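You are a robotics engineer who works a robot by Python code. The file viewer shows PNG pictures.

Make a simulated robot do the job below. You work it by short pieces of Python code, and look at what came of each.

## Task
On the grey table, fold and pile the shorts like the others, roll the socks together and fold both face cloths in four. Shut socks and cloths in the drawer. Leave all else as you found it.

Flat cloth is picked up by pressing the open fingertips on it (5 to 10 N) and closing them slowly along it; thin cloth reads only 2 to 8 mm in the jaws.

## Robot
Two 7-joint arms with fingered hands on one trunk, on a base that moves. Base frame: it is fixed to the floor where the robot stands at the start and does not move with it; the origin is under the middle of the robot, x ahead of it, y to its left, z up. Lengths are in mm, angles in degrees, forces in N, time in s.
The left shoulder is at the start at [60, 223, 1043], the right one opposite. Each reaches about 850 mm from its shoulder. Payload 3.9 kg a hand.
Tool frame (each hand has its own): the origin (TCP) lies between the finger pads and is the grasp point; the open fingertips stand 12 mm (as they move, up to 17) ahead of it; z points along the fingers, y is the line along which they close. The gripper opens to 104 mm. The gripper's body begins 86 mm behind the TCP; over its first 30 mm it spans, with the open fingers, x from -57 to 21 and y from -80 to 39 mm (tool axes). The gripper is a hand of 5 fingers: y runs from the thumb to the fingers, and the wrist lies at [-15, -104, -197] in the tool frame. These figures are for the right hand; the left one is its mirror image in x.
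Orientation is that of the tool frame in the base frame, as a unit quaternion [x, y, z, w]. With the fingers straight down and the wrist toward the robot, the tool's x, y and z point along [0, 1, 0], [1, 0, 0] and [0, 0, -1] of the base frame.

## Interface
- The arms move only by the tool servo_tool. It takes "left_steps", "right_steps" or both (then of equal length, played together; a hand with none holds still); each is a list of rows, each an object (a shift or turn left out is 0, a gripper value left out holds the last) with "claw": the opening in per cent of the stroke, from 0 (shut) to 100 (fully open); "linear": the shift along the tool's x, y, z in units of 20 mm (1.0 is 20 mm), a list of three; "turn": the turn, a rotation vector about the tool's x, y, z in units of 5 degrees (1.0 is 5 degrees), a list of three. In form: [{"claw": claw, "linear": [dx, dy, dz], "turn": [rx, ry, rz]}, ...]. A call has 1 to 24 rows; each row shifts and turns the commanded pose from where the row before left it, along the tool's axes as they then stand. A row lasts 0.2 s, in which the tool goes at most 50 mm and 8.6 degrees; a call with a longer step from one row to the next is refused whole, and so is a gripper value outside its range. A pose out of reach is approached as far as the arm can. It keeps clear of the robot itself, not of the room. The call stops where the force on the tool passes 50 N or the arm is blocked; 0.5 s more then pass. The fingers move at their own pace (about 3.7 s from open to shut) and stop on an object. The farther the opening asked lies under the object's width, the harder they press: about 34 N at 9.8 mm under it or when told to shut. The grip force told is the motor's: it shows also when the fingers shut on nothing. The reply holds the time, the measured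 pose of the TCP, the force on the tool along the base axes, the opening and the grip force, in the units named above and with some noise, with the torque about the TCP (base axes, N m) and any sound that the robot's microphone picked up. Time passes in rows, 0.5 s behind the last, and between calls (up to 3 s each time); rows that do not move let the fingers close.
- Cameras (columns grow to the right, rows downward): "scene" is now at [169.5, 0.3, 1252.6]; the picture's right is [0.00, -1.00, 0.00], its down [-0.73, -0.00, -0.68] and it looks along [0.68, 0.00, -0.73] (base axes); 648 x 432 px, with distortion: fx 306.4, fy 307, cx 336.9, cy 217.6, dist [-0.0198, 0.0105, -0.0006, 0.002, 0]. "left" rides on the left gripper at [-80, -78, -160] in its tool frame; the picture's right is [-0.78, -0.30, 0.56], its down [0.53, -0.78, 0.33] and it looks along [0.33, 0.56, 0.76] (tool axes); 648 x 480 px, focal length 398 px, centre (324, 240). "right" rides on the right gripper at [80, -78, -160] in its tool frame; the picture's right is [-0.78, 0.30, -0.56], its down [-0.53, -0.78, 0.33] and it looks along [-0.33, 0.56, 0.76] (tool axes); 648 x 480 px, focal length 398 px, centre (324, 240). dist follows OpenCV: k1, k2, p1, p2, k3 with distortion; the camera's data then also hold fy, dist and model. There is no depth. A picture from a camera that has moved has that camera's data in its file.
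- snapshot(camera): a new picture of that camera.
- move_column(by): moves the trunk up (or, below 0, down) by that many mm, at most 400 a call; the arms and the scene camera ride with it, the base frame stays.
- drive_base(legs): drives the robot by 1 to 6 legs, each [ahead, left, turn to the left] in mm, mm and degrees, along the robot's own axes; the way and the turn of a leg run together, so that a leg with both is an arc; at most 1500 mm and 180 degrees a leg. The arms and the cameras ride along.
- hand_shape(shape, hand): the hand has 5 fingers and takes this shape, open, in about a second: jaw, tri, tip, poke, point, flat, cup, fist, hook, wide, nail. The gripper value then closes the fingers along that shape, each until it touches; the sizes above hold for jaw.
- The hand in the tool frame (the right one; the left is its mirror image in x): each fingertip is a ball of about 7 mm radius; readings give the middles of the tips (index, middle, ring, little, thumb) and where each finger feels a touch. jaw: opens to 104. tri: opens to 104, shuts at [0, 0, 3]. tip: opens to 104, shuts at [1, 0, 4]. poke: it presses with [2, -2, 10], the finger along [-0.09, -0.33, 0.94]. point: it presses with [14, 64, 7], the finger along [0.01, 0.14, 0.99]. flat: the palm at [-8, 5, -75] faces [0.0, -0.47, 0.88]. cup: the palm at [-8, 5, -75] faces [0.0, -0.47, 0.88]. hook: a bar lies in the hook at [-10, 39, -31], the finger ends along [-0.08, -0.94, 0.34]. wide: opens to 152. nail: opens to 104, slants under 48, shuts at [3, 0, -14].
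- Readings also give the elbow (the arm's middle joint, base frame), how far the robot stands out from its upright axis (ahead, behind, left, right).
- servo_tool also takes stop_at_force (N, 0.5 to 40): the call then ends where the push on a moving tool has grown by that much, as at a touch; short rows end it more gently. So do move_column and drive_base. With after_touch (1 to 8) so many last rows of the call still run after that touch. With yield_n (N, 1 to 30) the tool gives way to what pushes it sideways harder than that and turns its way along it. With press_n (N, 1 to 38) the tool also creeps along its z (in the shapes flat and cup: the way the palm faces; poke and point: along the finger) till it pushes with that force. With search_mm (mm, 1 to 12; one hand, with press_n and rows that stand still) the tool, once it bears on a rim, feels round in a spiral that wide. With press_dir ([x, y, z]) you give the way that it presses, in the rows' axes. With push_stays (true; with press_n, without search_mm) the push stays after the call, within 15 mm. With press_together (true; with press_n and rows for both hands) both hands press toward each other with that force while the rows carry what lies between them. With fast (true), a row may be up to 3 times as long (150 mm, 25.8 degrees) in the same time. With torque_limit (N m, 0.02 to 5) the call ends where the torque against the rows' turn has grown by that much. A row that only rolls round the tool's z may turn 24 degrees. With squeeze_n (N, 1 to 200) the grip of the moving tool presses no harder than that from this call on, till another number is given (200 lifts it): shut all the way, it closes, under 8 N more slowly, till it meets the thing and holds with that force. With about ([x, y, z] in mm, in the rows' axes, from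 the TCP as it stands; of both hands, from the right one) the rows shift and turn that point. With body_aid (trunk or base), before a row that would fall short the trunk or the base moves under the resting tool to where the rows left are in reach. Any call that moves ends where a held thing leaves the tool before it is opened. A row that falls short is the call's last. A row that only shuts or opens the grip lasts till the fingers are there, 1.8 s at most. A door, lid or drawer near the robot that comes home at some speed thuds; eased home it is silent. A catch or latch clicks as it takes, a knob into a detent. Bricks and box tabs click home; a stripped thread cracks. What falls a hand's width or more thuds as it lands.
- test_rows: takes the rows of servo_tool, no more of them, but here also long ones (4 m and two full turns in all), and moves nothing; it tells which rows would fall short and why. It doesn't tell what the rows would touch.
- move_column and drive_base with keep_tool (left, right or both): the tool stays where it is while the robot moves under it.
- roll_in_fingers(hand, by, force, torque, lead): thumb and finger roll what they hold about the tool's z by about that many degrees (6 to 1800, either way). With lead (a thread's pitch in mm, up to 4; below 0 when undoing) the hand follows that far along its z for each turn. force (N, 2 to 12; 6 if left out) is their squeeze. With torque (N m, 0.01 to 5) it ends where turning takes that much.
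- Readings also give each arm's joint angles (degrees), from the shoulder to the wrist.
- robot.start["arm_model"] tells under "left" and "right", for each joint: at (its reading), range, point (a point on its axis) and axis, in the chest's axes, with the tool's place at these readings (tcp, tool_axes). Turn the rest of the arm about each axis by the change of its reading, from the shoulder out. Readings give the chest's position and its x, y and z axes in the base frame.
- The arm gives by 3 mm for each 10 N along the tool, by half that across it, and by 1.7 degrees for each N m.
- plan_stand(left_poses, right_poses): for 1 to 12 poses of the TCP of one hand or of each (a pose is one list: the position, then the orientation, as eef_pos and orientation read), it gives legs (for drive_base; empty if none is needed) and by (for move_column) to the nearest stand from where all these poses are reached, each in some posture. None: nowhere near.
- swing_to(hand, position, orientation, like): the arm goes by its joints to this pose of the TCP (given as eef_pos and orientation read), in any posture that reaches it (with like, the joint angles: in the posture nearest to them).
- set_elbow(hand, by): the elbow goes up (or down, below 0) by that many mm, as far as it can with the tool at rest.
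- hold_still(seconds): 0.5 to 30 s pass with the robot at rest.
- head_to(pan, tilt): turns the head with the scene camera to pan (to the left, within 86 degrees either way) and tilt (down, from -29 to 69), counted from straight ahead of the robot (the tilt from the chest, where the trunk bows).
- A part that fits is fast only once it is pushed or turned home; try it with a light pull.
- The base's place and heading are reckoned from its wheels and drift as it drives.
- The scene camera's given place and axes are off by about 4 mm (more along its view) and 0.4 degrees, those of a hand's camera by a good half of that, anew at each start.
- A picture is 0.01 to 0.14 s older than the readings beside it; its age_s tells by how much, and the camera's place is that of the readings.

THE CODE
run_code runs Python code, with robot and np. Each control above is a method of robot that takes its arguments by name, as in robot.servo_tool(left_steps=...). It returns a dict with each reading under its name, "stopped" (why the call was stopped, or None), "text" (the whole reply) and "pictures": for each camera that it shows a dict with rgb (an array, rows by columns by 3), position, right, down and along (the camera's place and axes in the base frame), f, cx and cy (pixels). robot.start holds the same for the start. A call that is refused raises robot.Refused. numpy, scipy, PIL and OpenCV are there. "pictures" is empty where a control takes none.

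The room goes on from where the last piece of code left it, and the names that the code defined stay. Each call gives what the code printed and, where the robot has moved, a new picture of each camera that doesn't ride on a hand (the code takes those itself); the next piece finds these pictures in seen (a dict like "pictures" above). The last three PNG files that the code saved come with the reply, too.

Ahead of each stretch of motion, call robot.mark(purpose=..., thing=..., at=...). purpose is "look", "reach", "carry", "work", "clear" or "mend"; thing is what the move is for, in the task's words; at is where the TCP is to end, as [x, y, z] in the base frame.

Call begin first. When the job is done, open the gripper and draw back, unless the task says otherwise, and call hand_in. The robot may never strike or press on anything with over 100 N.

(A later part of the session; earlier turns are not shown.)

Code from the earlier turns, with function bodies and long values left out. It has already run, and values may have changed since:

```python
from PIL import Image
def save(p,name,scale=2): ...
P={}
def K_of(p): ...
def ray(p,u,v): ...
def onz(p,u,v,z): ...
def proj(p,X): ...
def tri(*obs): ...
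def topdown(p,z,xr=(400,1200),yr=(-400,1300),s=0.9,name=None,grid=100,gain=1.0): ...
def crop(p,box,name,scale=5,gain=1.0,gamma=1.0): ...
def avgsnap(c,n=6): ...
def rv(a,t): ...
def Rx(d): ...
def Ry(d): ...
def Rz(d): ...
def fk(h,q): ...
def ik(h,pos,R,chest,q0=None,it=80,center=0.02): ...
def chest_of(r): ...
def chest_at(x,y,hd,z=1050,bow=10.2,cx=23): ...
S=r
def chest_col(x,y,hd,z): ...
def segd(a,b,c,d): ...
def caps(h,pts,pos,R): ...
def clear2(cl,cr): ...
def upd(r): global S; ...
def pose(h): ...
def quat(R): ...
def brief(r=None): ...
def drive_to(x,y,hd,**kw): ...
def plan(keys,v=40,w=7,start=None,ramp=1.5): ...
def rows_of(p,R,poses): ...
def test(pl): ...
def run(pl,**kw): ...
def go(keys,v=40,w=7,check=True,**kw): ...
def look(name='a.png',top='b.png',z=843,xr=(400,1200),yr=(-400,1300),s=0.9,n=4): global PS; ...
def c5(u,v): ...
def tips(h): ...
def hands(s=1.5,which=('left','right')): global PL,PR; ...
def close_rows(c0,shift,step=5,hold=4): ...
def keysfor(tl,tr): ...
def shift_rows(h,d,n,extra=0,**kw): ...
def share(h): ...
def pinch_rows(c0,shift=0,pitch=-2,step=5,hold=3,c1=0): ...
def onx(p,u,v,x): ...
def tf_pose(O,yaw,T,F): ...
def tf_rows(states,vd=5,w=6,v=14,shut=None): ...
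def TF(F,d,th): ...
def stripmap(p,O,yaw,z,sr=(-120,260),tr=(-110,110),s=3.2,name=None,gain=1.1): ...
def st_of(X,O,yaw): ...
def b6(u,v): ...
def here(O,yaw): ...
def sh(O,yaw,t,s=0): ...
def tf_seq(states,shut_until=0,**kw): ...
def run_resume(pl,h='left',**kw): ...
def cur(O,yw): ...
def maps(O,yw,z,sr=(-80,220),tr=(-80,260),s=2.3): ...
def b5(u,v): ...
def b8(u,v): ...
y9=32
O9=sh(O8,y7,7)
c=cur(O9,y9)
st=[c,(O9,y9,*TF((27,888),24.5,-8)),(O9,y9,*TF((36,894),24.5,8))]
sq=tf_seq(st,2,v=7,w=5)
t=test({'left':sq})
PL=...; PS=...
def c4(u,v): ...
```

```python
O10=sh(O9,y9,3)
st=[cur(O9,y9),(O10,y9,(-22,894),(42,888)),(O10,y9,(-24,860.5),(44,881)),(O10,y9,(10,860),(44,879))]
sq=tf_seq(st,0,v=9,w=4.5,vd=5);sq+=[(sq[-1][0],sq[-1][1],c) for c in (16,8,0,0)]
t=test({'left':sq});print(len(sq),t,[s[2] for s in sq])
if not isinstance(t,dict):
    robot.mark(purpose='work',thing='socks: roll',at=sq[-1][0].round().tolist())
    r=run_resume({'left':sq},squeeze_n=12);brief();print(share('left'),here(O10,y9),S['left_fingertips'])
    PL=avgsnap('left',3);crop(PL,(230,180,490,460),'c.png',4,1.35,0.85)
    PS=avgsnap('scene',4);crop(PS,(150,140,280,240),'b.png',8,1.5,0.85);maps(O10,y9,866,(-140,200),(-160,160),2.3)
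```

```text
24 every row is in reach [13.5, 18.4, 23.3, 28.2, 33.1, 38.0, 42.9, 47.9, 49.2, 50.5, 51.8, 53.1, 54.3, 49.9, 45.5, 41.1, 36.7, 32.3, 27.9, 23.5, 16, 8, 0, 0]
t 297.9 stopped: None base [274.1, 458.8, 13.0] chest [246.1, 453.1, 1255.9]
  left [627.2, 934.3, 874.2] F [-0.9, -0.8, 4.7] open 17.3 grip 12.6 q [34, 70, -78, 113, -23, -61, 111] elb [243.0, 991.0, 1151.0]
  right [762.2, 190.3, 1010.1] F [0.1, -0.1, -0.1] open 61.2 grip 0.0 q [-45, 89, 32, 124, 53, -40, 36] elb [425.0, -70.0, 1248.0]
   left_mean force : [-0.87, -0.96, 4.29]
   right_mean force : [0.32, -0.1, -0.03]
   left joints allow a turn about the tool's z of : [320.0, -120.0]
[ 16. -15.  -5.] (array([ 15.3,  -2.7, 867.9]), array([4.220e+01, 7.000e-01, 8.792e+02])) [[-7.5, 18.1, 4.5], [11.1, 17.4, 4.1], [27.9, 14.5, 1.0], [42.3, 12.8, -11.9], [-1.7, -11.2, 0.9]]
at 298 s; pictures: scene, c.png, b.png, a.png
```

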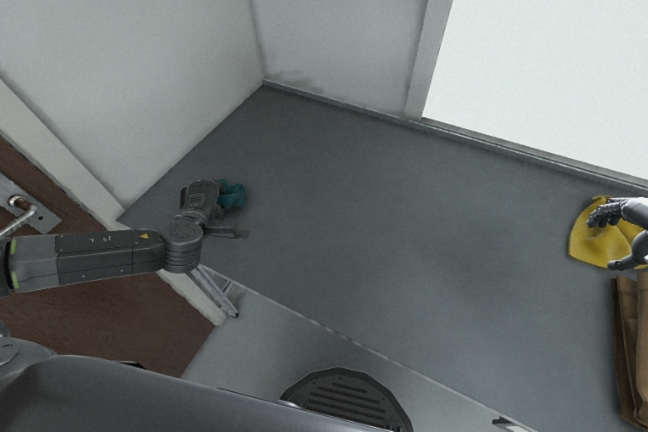

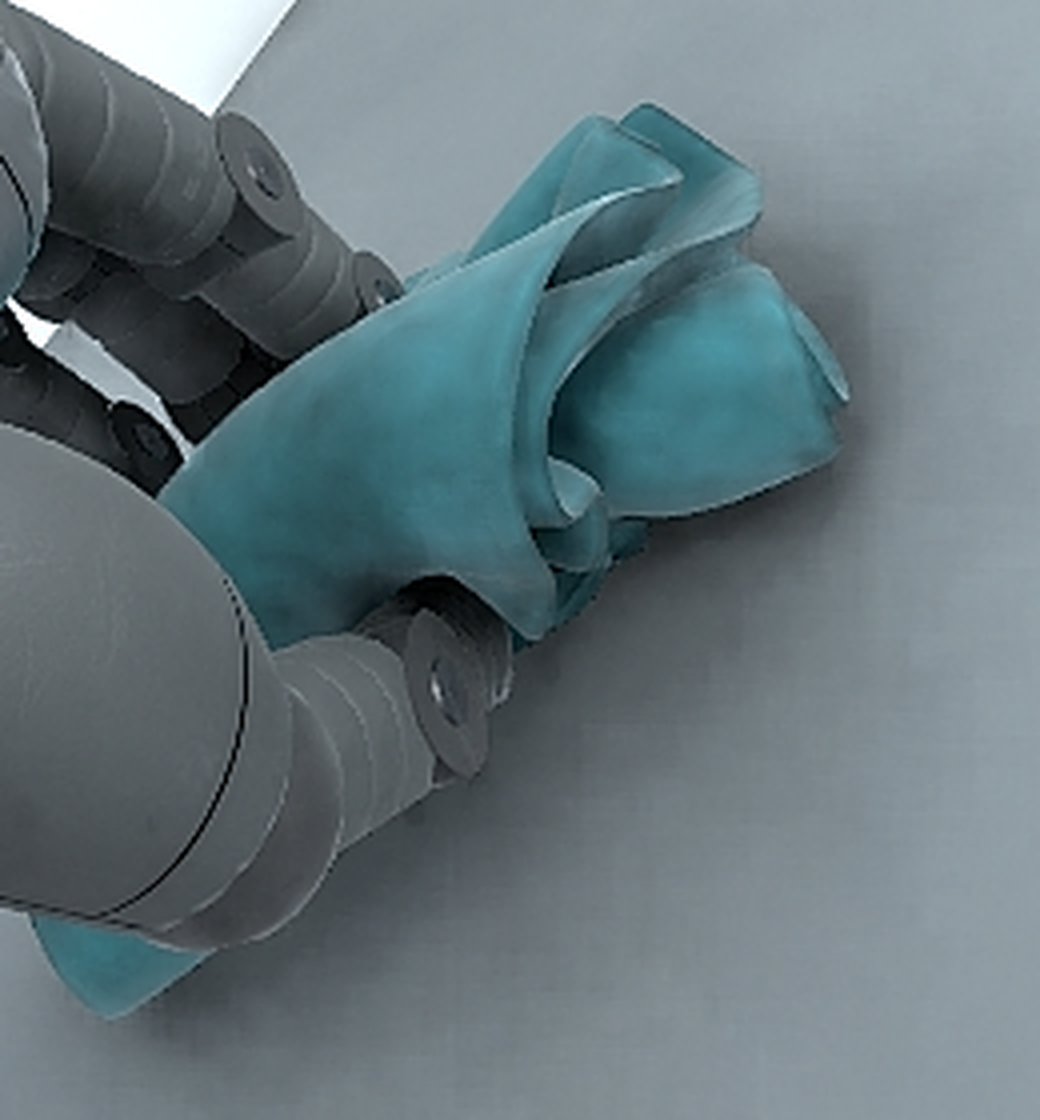

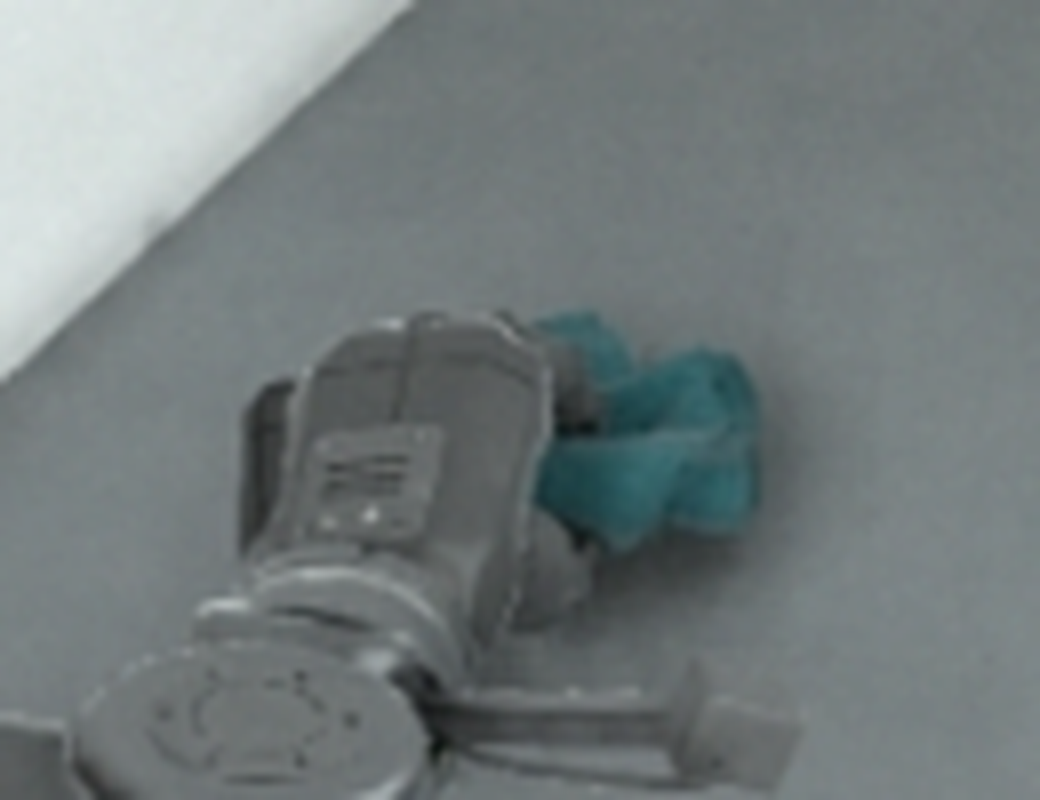

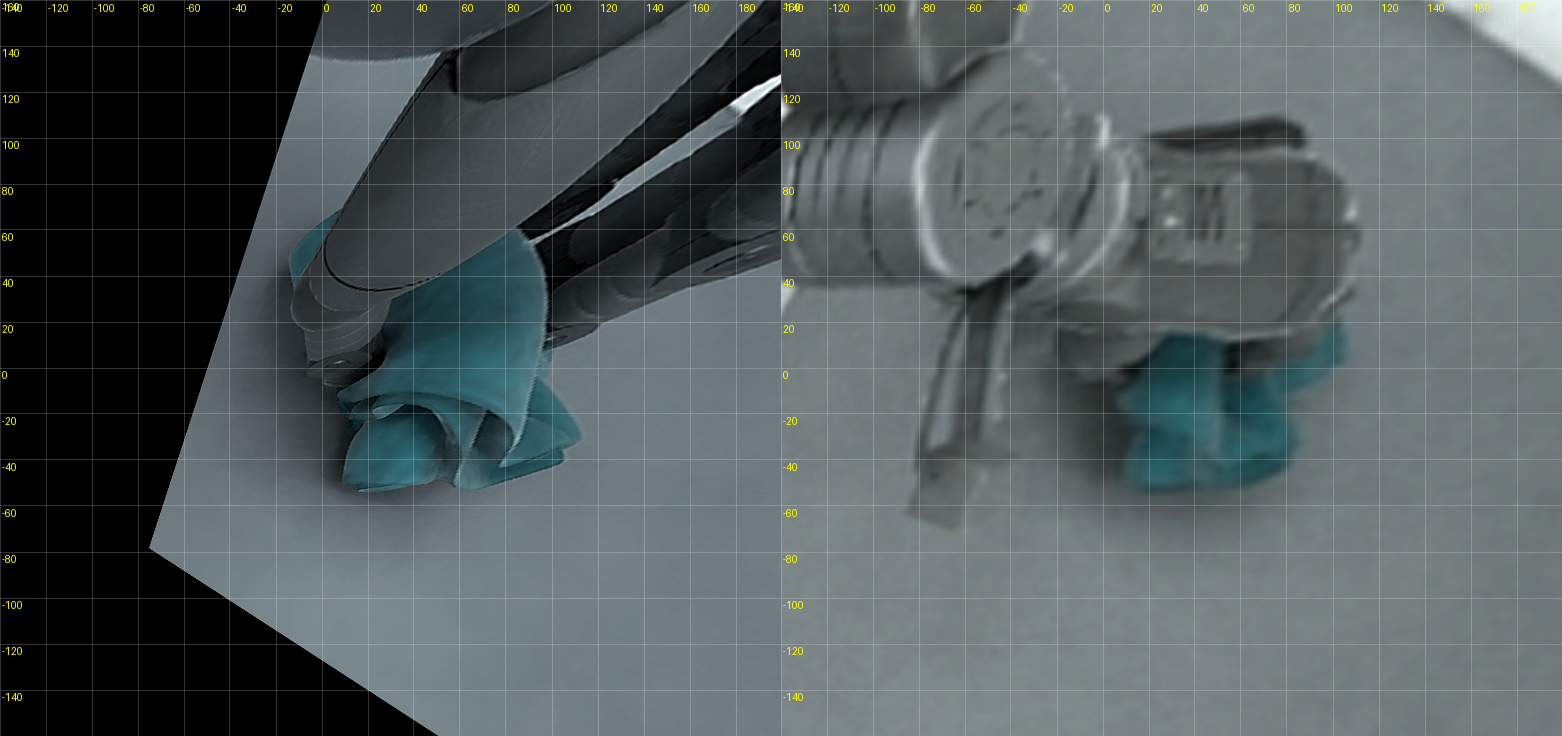

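```python
c=cur(O10,y9);print(c)
st=[c,(O10,y9,*TF((38,885),29,-5)),(O10,y9,*TF((36,888),29,25)),(O10,y9,*TF((48,886),29,67))]
sq=tf_seq(st,3,v=9,w=6.5);t=test({'left':sq});print(len(sq),t)
if not isinstance(t,dict):
    robot.mark(purpose='work',thing='socks: roll',at=sq[-1][0].round().tolist())
    r=run_resume({'left':sq});brief();print(here(O10,y9),S['left_fingertips'])
    PL=avgsnap('left',3);crop(PL,(130,120,500,460),'c.png',3,1.35,0.85)
    PS=avgsnap('scene',4);crop(PS,(150,140,280,240),'b.png',8,1.5,0.85);maps(O10,y9,866,(-140,200),(-160,160),2.3)
```

```text
((np.float64(606.3389272095926), np.float64(921.2285523336577)), 32, array([ 13.55255616, 863.95179847]), array([ 39.04744384, 878.44820153]))
16 {'left hand would fall short': 'row 16 (row 16: the arm is stretched; short by 4.0 mm and 6.0 degrees; the last pose is in reach with the trunk moved by -200.0 mm; with body_aid the robot looks for a place from which the rows are in reach)'}
at 298 s; pictures: scene
```

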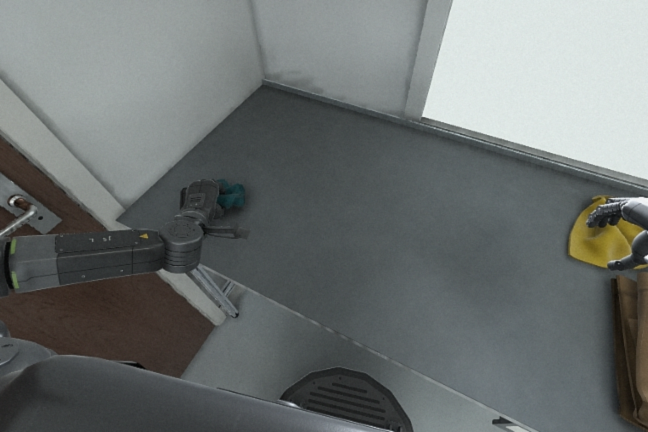

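```python
O11=sh(O10,y9,-6,-42)
st=[c,(sh(O10,y9,-2,-12),y9,*TF((38,885),29,-5)),(O11,y9,*TF((36,888),29,25)),(O11,y9,*TF((48,886),29,67))]
sq=tf_seq(st,3,v=10,w=6.5);t=test({'left':sq});print(len(sq),t)
if not isinstance(t,dict):
    robot.mark(purpose='work',thing='socks: roll',at=sq[-1][0].round().tolist())
    r=run_resume({'left':sq});brief();print(here(O11,y9),S['left_fingertips'])
    PL=avgsnap('left',3);crop(PL,(130,120,500,460),'c.png',3,1.35,0.85)
    PS=avgsnap('scene',4);crop(PS,(150,140,280,240),'b.png',8,1.5,0.85);maps(O11,y9,866,(-140,200),(-160,160),2.3)
```

```text
16 every row is in reach
t 302.1 stopped: None base [274.1, 458.8, 13.0] chest [247.6, 453.7, 1256.3]
  left [612.7, 920.4, 899.1] F [0.2, 3.0, -1.9] open 10.8 grip 12.1 q [68, 35, -76, 32, 88, -104, 15] elb [451.0, 906.0, 1155.0]
  right [763.4, 190.8, 1009.7] F [0.3, -0.3, -0.1] open 61.2 grip 0.0 q [-45, 89, 32, 124, 53, -40, 36] elb [425.0, -70.0, 1249.0]
   left joints allow a turn about the tool's z of : [20.0, -40.0]
(array([ 39.2,   0. , 909.8]), array([ 48.2,   2.9, 885.4])) [[-6.6, 13.6, 3.7], [10.8, 12.7, 4.5], [27.3, 10.3, -0.7], [42.3, 10.9, -12.6], [-0.8, -12.9, 3.1]]
at 302 s; pictures: scene, c.png, b.png, a.png
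```

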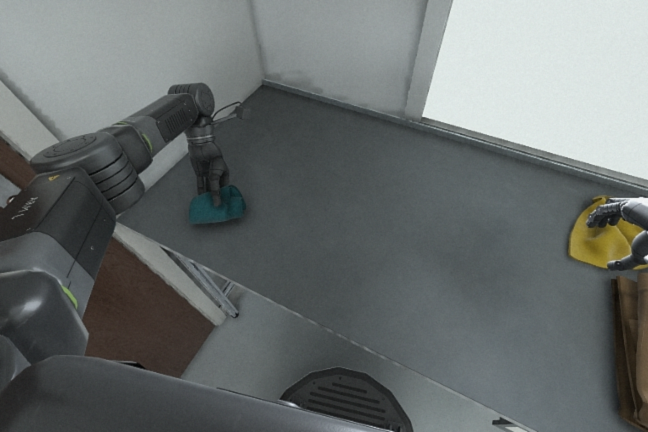

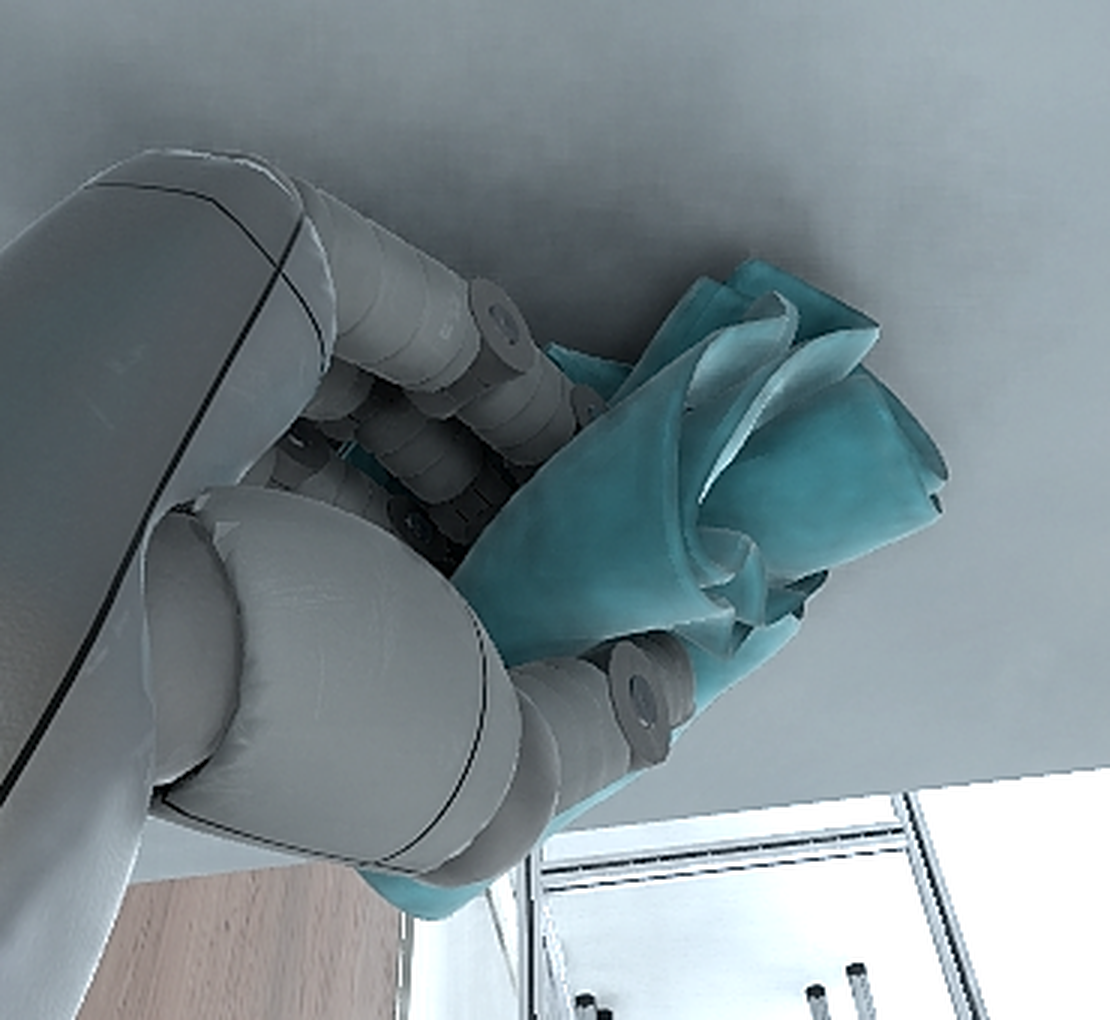

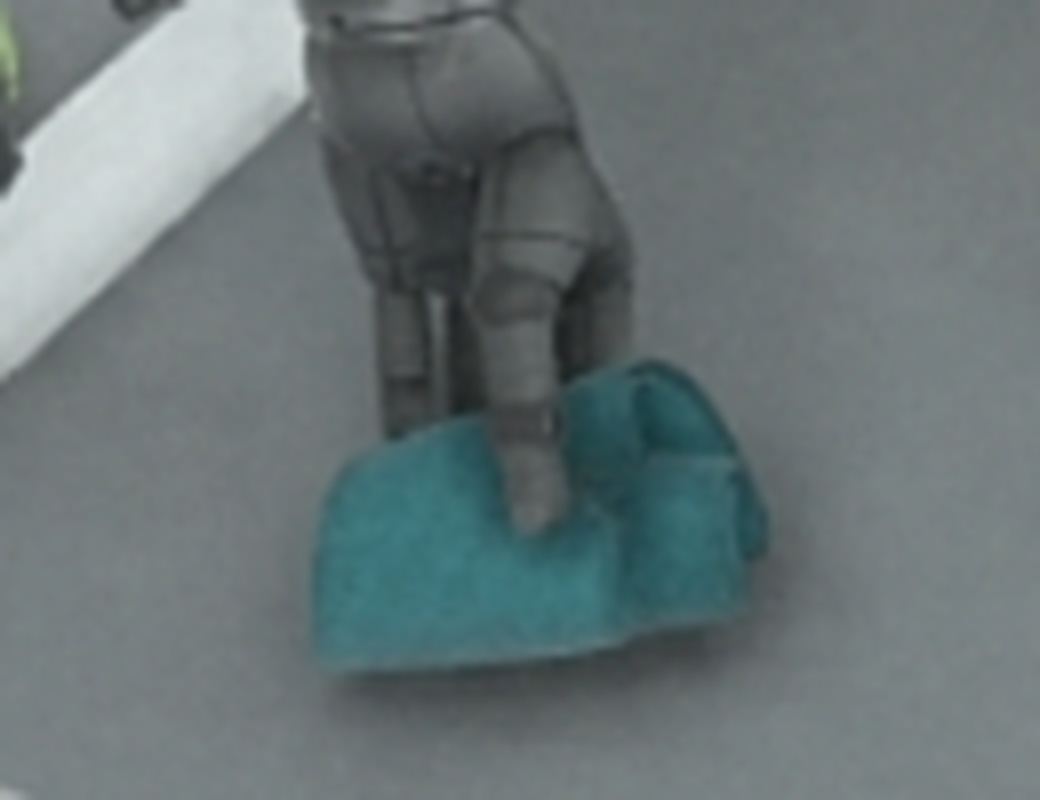

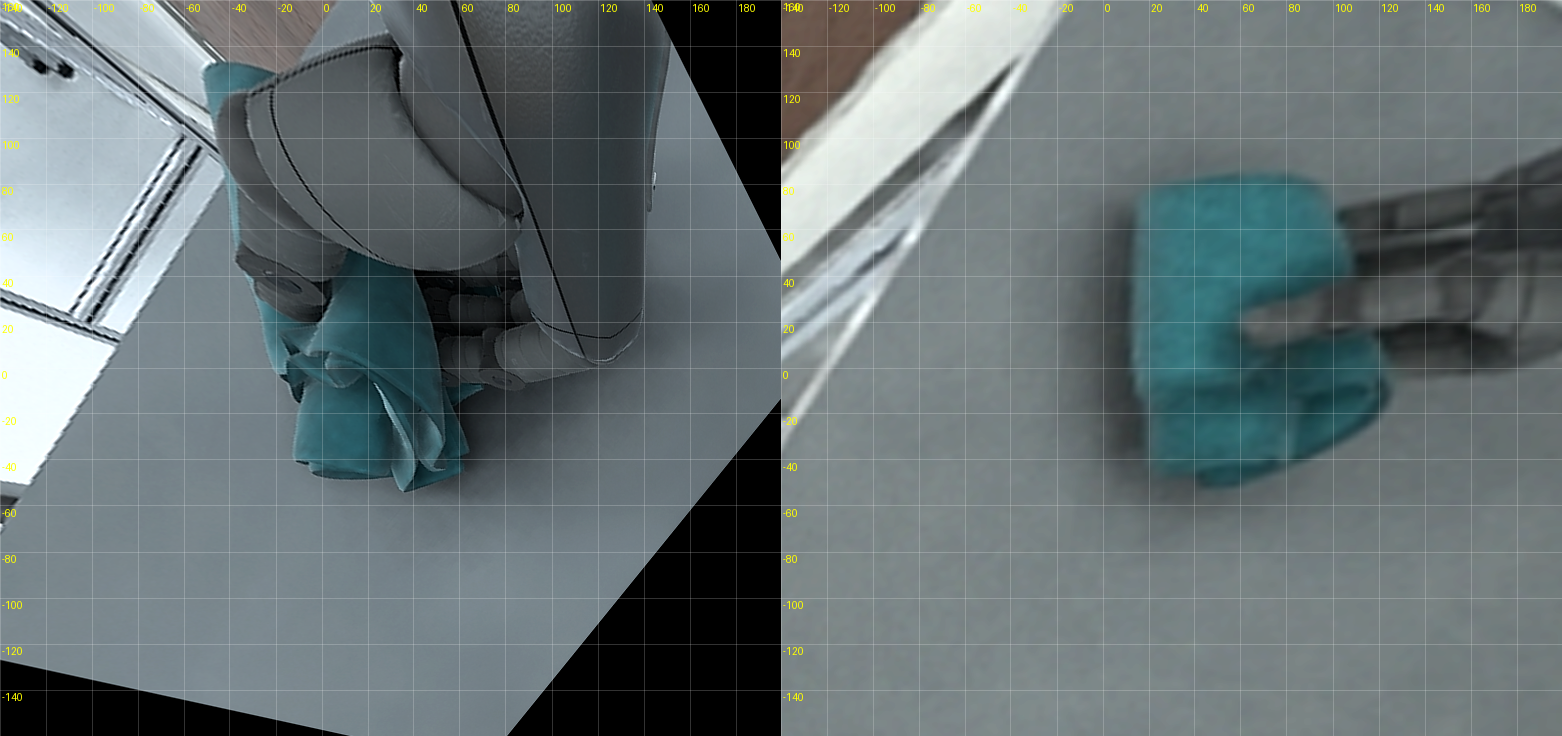

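```python
def c3(u,v): return 130+u/3-0.33,120+v/3-0.33
for nm,a,b in (('core rear right',(940,515),(742,618)),('wrap rear right',(795,632),(628,642)),('front right',(750,260),(765,552)),('core top',(862,370),(738,458)),('loop',(780,297),(650,362)),('wrap rear left',(425,918),(322,668))):
    X,e=tri((PL,*c3(*a)),(PS,*b8(*b)));print(nm,st_of(X,O11,y9),e)
print(st_of(onz(PL,*c3(550,345),857),O11,y9))
```

```text
core rear right [  7.3 -47.4 883.3] [3.4, 3.4]
wrap rear right [  2.2 -14.6 885.6] [4.8, 4.8]
front right [ 53.7 -44.6 853. ] [3.1, 3.1]
core top [ 54.1 -51.7 897.3] [0.9, 0.9]
loop [ 79.5 -40.6 912.1] [12.7, 12.7]
wrap rear left [2.000e-01 7.120e+01 8.998e+02] [11.8, 11.8]
[ 64.5  -4.6 857. ]
at 302 s; pictures: none, as the robot has not moved
```

```python
c=cur(O11,y9);print(c)
st=[c,(O11,y9,*TF((62,878),26,58)),(O11,y9,(58,899),(80,874)),(O11,y9,(76,896),(110,872)),(O11,y9,(100,889),(142,873)),(O11,y9,(104,935),(150,930))]
sq=tf_seq(st,1,v=9,w=6);t=test({'left':sq});print(len(sq),t)
if not isinstance(t,dict):
    robot.mark(purpose='work',thing='socks: roll',at=sq[-1][0].round().tolist())
    r=run_resume({'left':sq});brief();print(here(O11,y9))
    PL=avgsnap('left',3);crop(PL,(200,150,648,480),'c.png',2.6,1.35,0.85)
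    PS=avgsnap('scene',4);crop(PS,(150,130,280,230),'b.png',8,1.5,0.85);maps(O11,y9,870,(-100,240),(-160,160),2.3)
```

```text
((np.float64(572.8935761543788), np.float64(895.4949460416218)), 32, array([ 38.65091059, 909.90484701]), array([ 48.74908941, 885.69515299]))
17 every row is in reach
t 306.3 stopped: None base [274.1, 458.8, 13.0] chest [247.1, 453.7, 1255.9]
  left [680.6, 962.0, 936.6] F [0.1, -0.1, -0.3] open 32.0 grip 0.0 q [63, 65, -74, 94, 53, -63, 56] elb [310.0, 993.0, 1190.0]
  right [763.0, 190.8, 1009.8] F [0.1, -0.2, -0.2] open 61.2 grip 0.0 q [-45, 89, 32, 124, 53, -40, 36] elb [425.0, -70.0, 1248.0]
   left joints allow a turn about the tool's z of : [120.0, -130.0]
(array([1.031e+02, 7.000e-01, 9.364e+02]), array([148.6,   2.9, 929.7]))
at 307 s; pictures: scene, c.png, b.png, a.png
```

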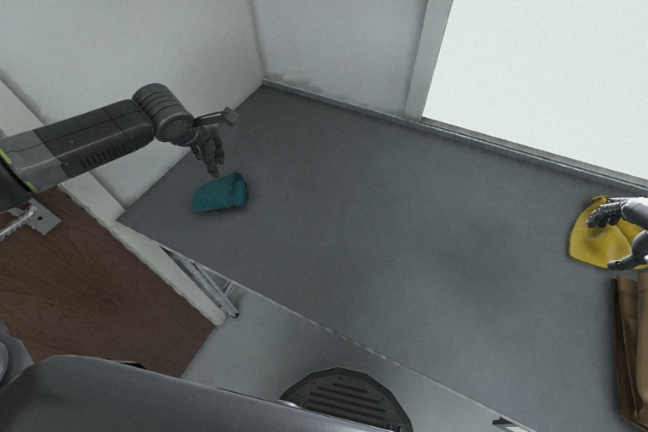

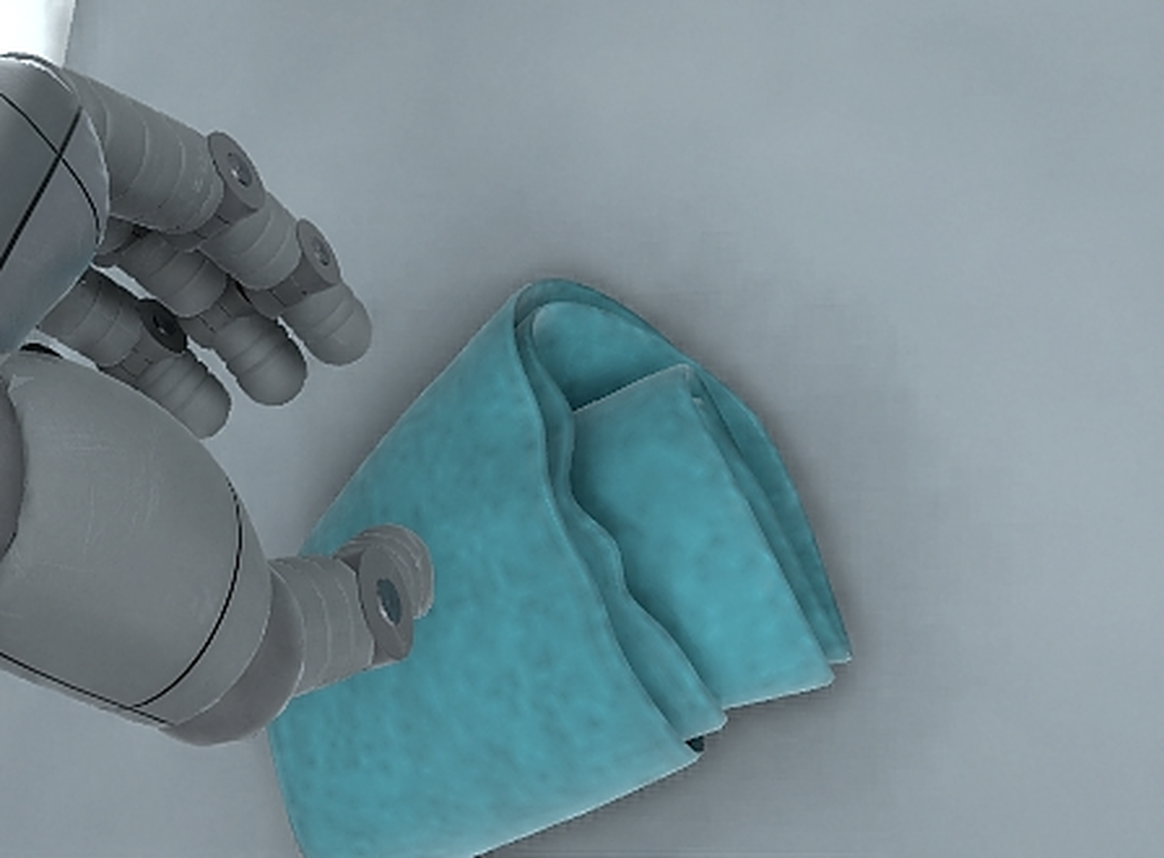

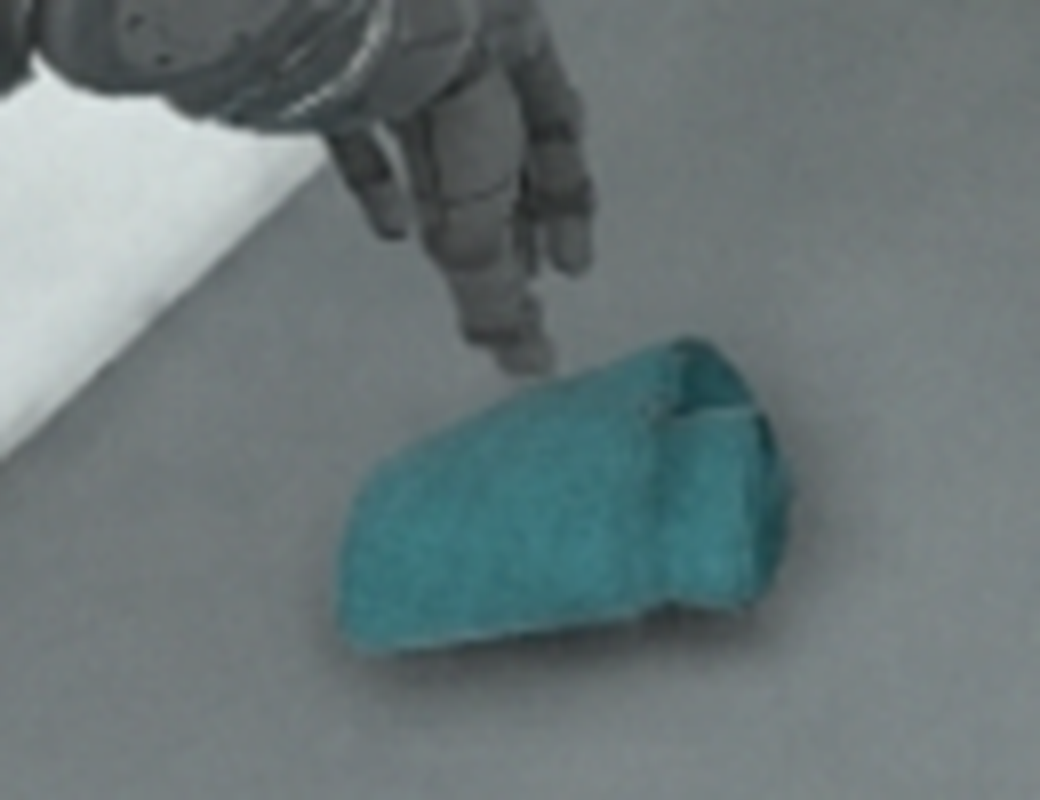

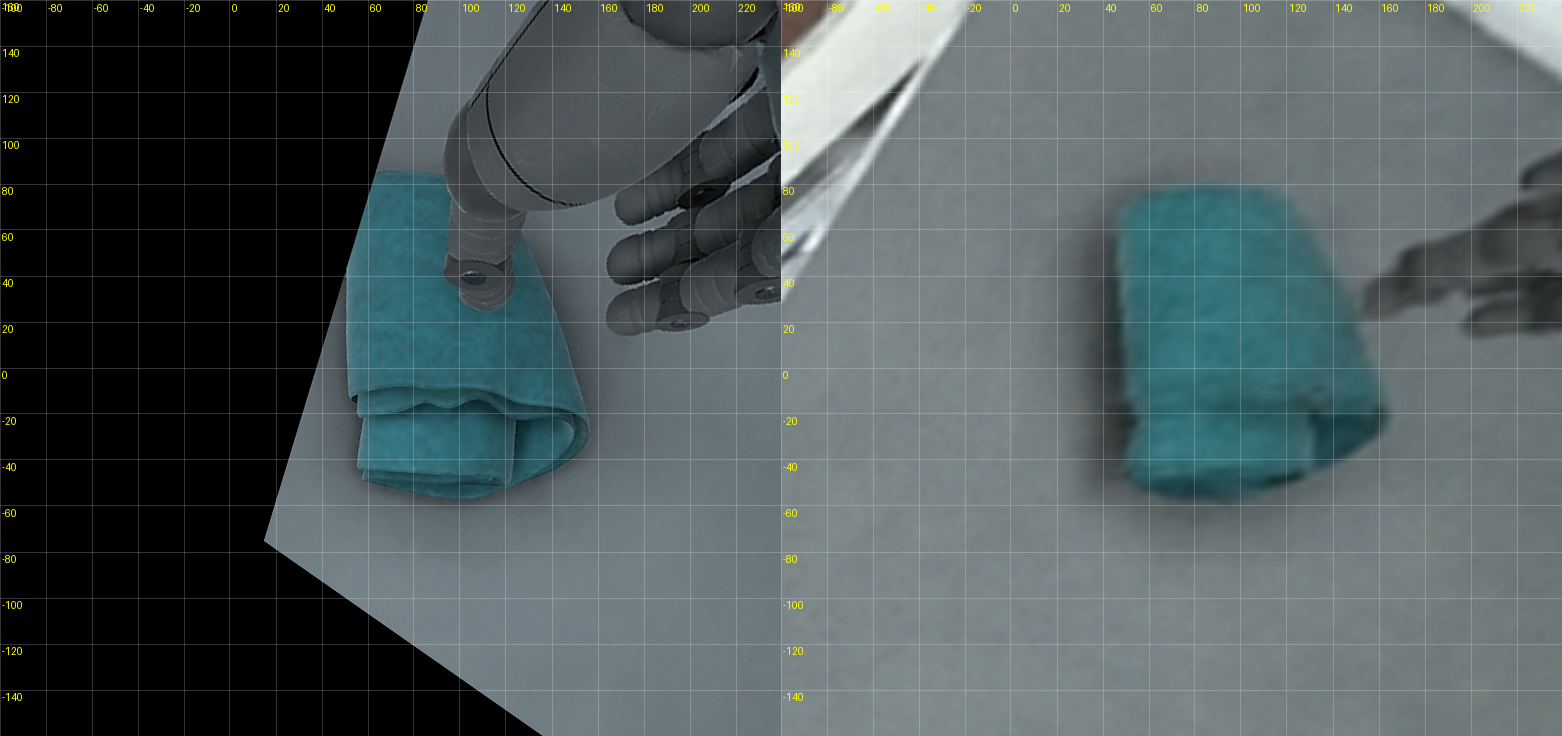

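```python
ROLL=(O11,y9,(48,150),(-55,75));print(sh(O11,y9,10,92))
PR=avgsnap('right',4);crop(PR,(0,0,648,480),'c.png',2,1.3,0.85)
print(PR['position'],PR['along'])
print(list(P.keys()))
```

```text
(np.float64(646.0387437698245), np.float64(952.0495608357157))
[ 632.4  230.1 1149.4] [ 0.767  -0.0618 -0.6386]
['scene', 'left', 'right', 'sceneL', 'down', 'hi', 's1', 'l1', 'r1', 's2', 's3', 'l3', 'r3']
at 307 s; pictures: c.png
```

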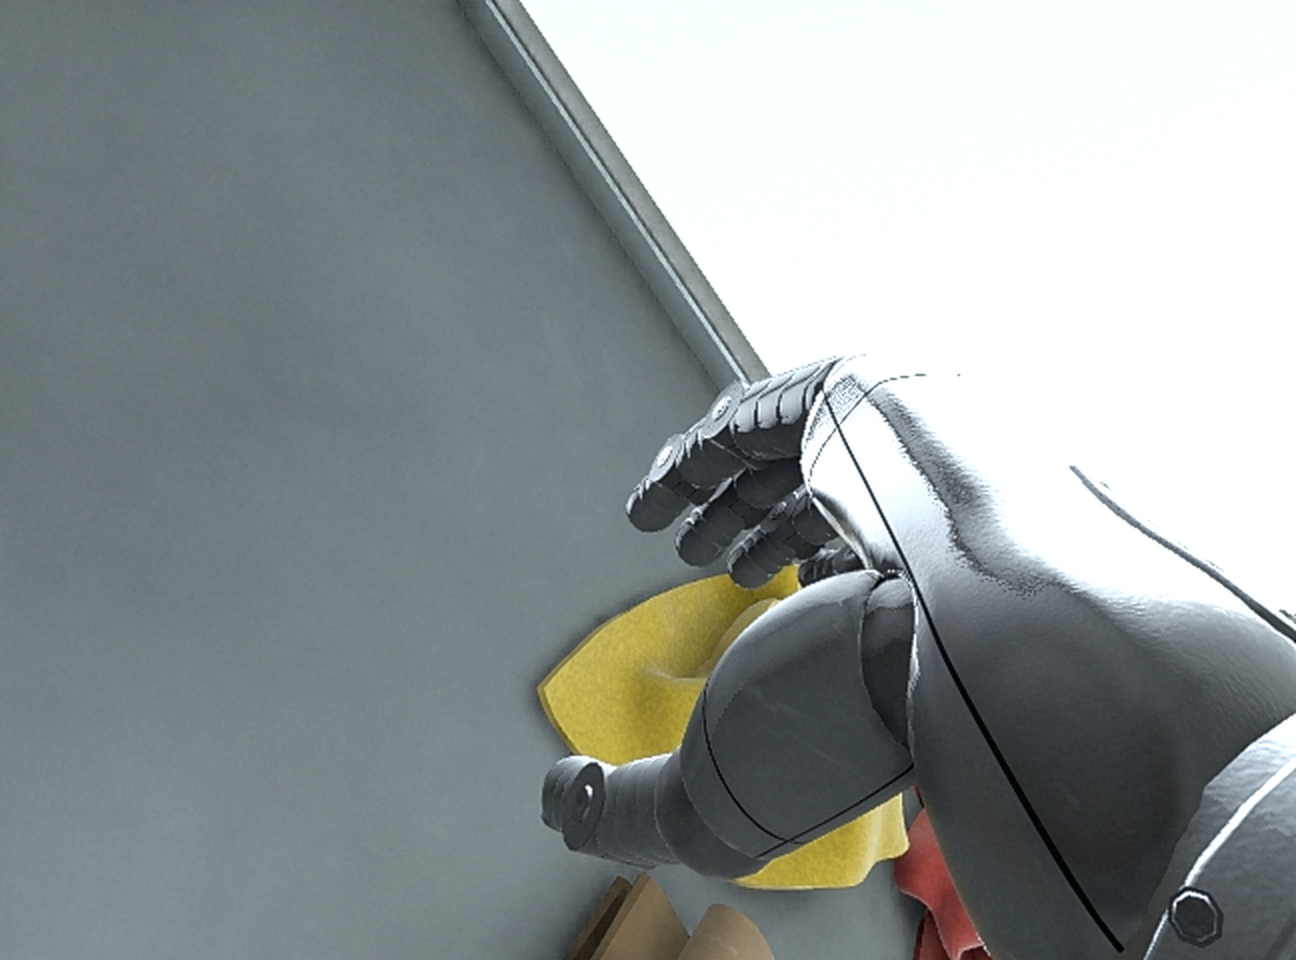

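```python
ims=[]
for k in ['down','hi','s1','s2','s3','r1','r3','l3','l1']:
    p=P[k];uv=proj(p,np.array([[950,-30,870.]]))[0];print(k,np.round(p['position']),uv.round())
for k in ['hi','s1','s2','s3']:
    p=P[k];uv=proj(p,np.array([[950,-40,870.]]))[0].round().astype(int)
    ims.append(crop(p,(uv[0]-110,uv[1]-55,uv[0]+110,uv[1]+55),'_t.jpg',3.6,1.4,0.85))
im=Image.new('RGB',(ims[0].width*2,ims[0].height*2))
for i,a in enumerate(ims): im.paste(a,((i%2)*ims[0].width,(i//2)*ims[0].height))
im.save('a.png')
```

```text
down [ 131.    0. 1217.] [ 358. -243.]
hi [  68.   28. 1462.] [448. 152.]
s1 [ 405.  522. 1453.] [551. 174.]
s2 [ 404.  368. 1455.] [493. 174.]
s3 [ 2.260e+02 -1.000e+00  1.455e+03] [351. 129.]
r1 [ 734.  521. 1299.] [493. 505.]
r3 [ 379. -185.  959.] [ 90. 177.]
l3 [378.  47. 958.] [503. 208.]
l1 [ 723.  782. 1244.] [-1000. -1000.]
at 307 s; pictures: a.png
```

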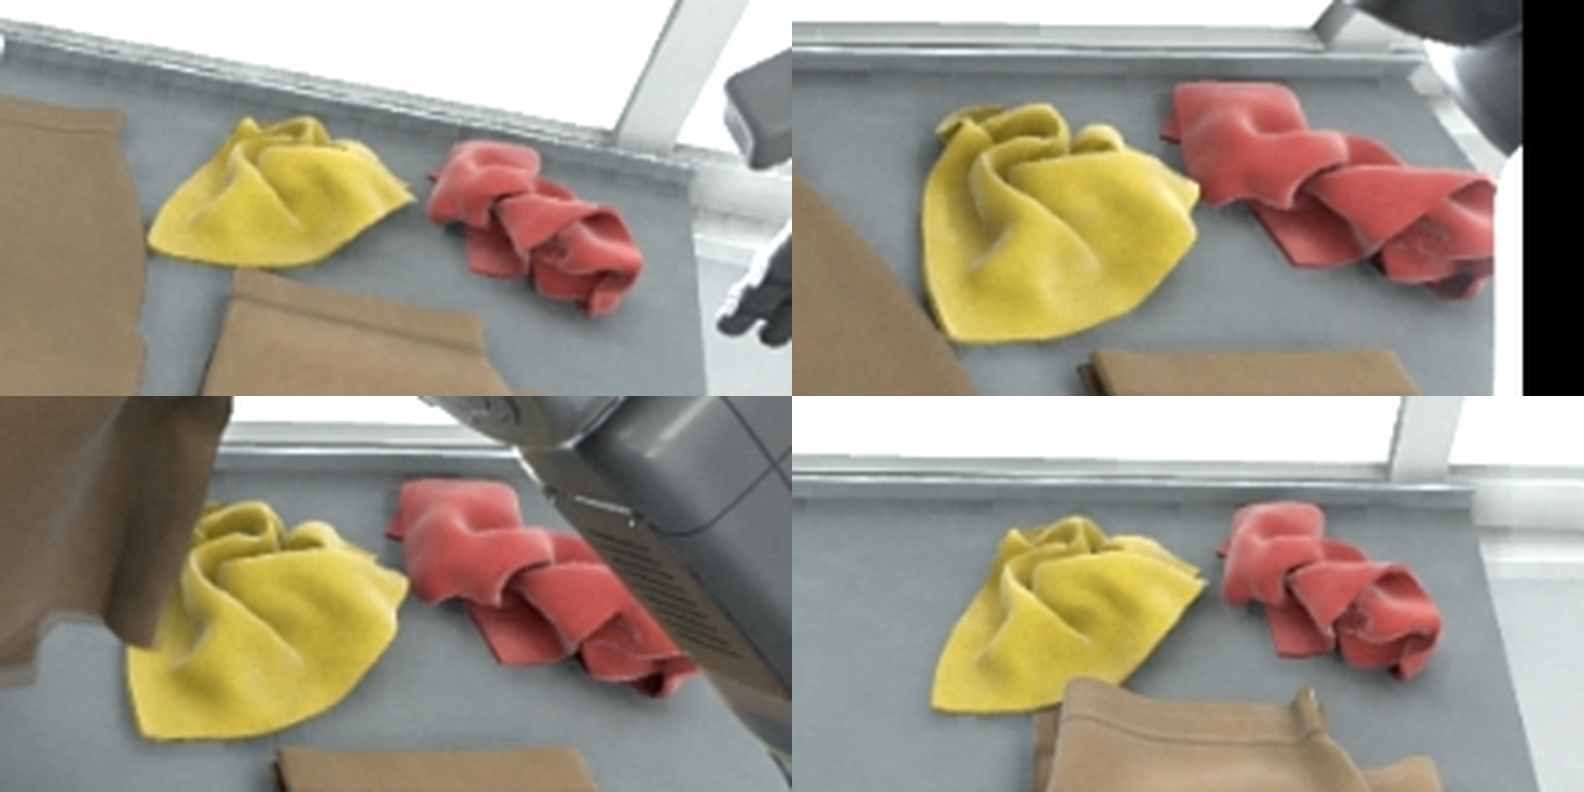

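```python
robot.mark(purpose='reach',thing='yellow face cloth',at=[833,160,870])
r=drive_to(288,165,0);brief();print(S['stands out'])
look('a.png','b.png',858,(700,1150),(-330,330),2.2)
hands(1.2)
```

```text
t 309.2 stopped: None base [290.7, 166.7, 0.3] chest [259.9, 161.6, 1255.9]
  left [794.8, 562.0, 936.8] F [0.0, -0.5, 0.0] open 32.0 grip 0.0 q [63, 65, -74, 94, 53, -63, 55] elb [440.0, 675.0, 1190.0]
  right [705.5, -208.1, 1009.4] F [0.4, -0.3, -0.1] open 61.2 grip 0.1 q [-45, 89, 32, 124, 53, -40, 36] elb [318.0, -388.0, 1248.0]
[570.0, 320.0, 580.0, 620.0]
at 309 s; pictures: scene, a.png, b.png, c.png
```

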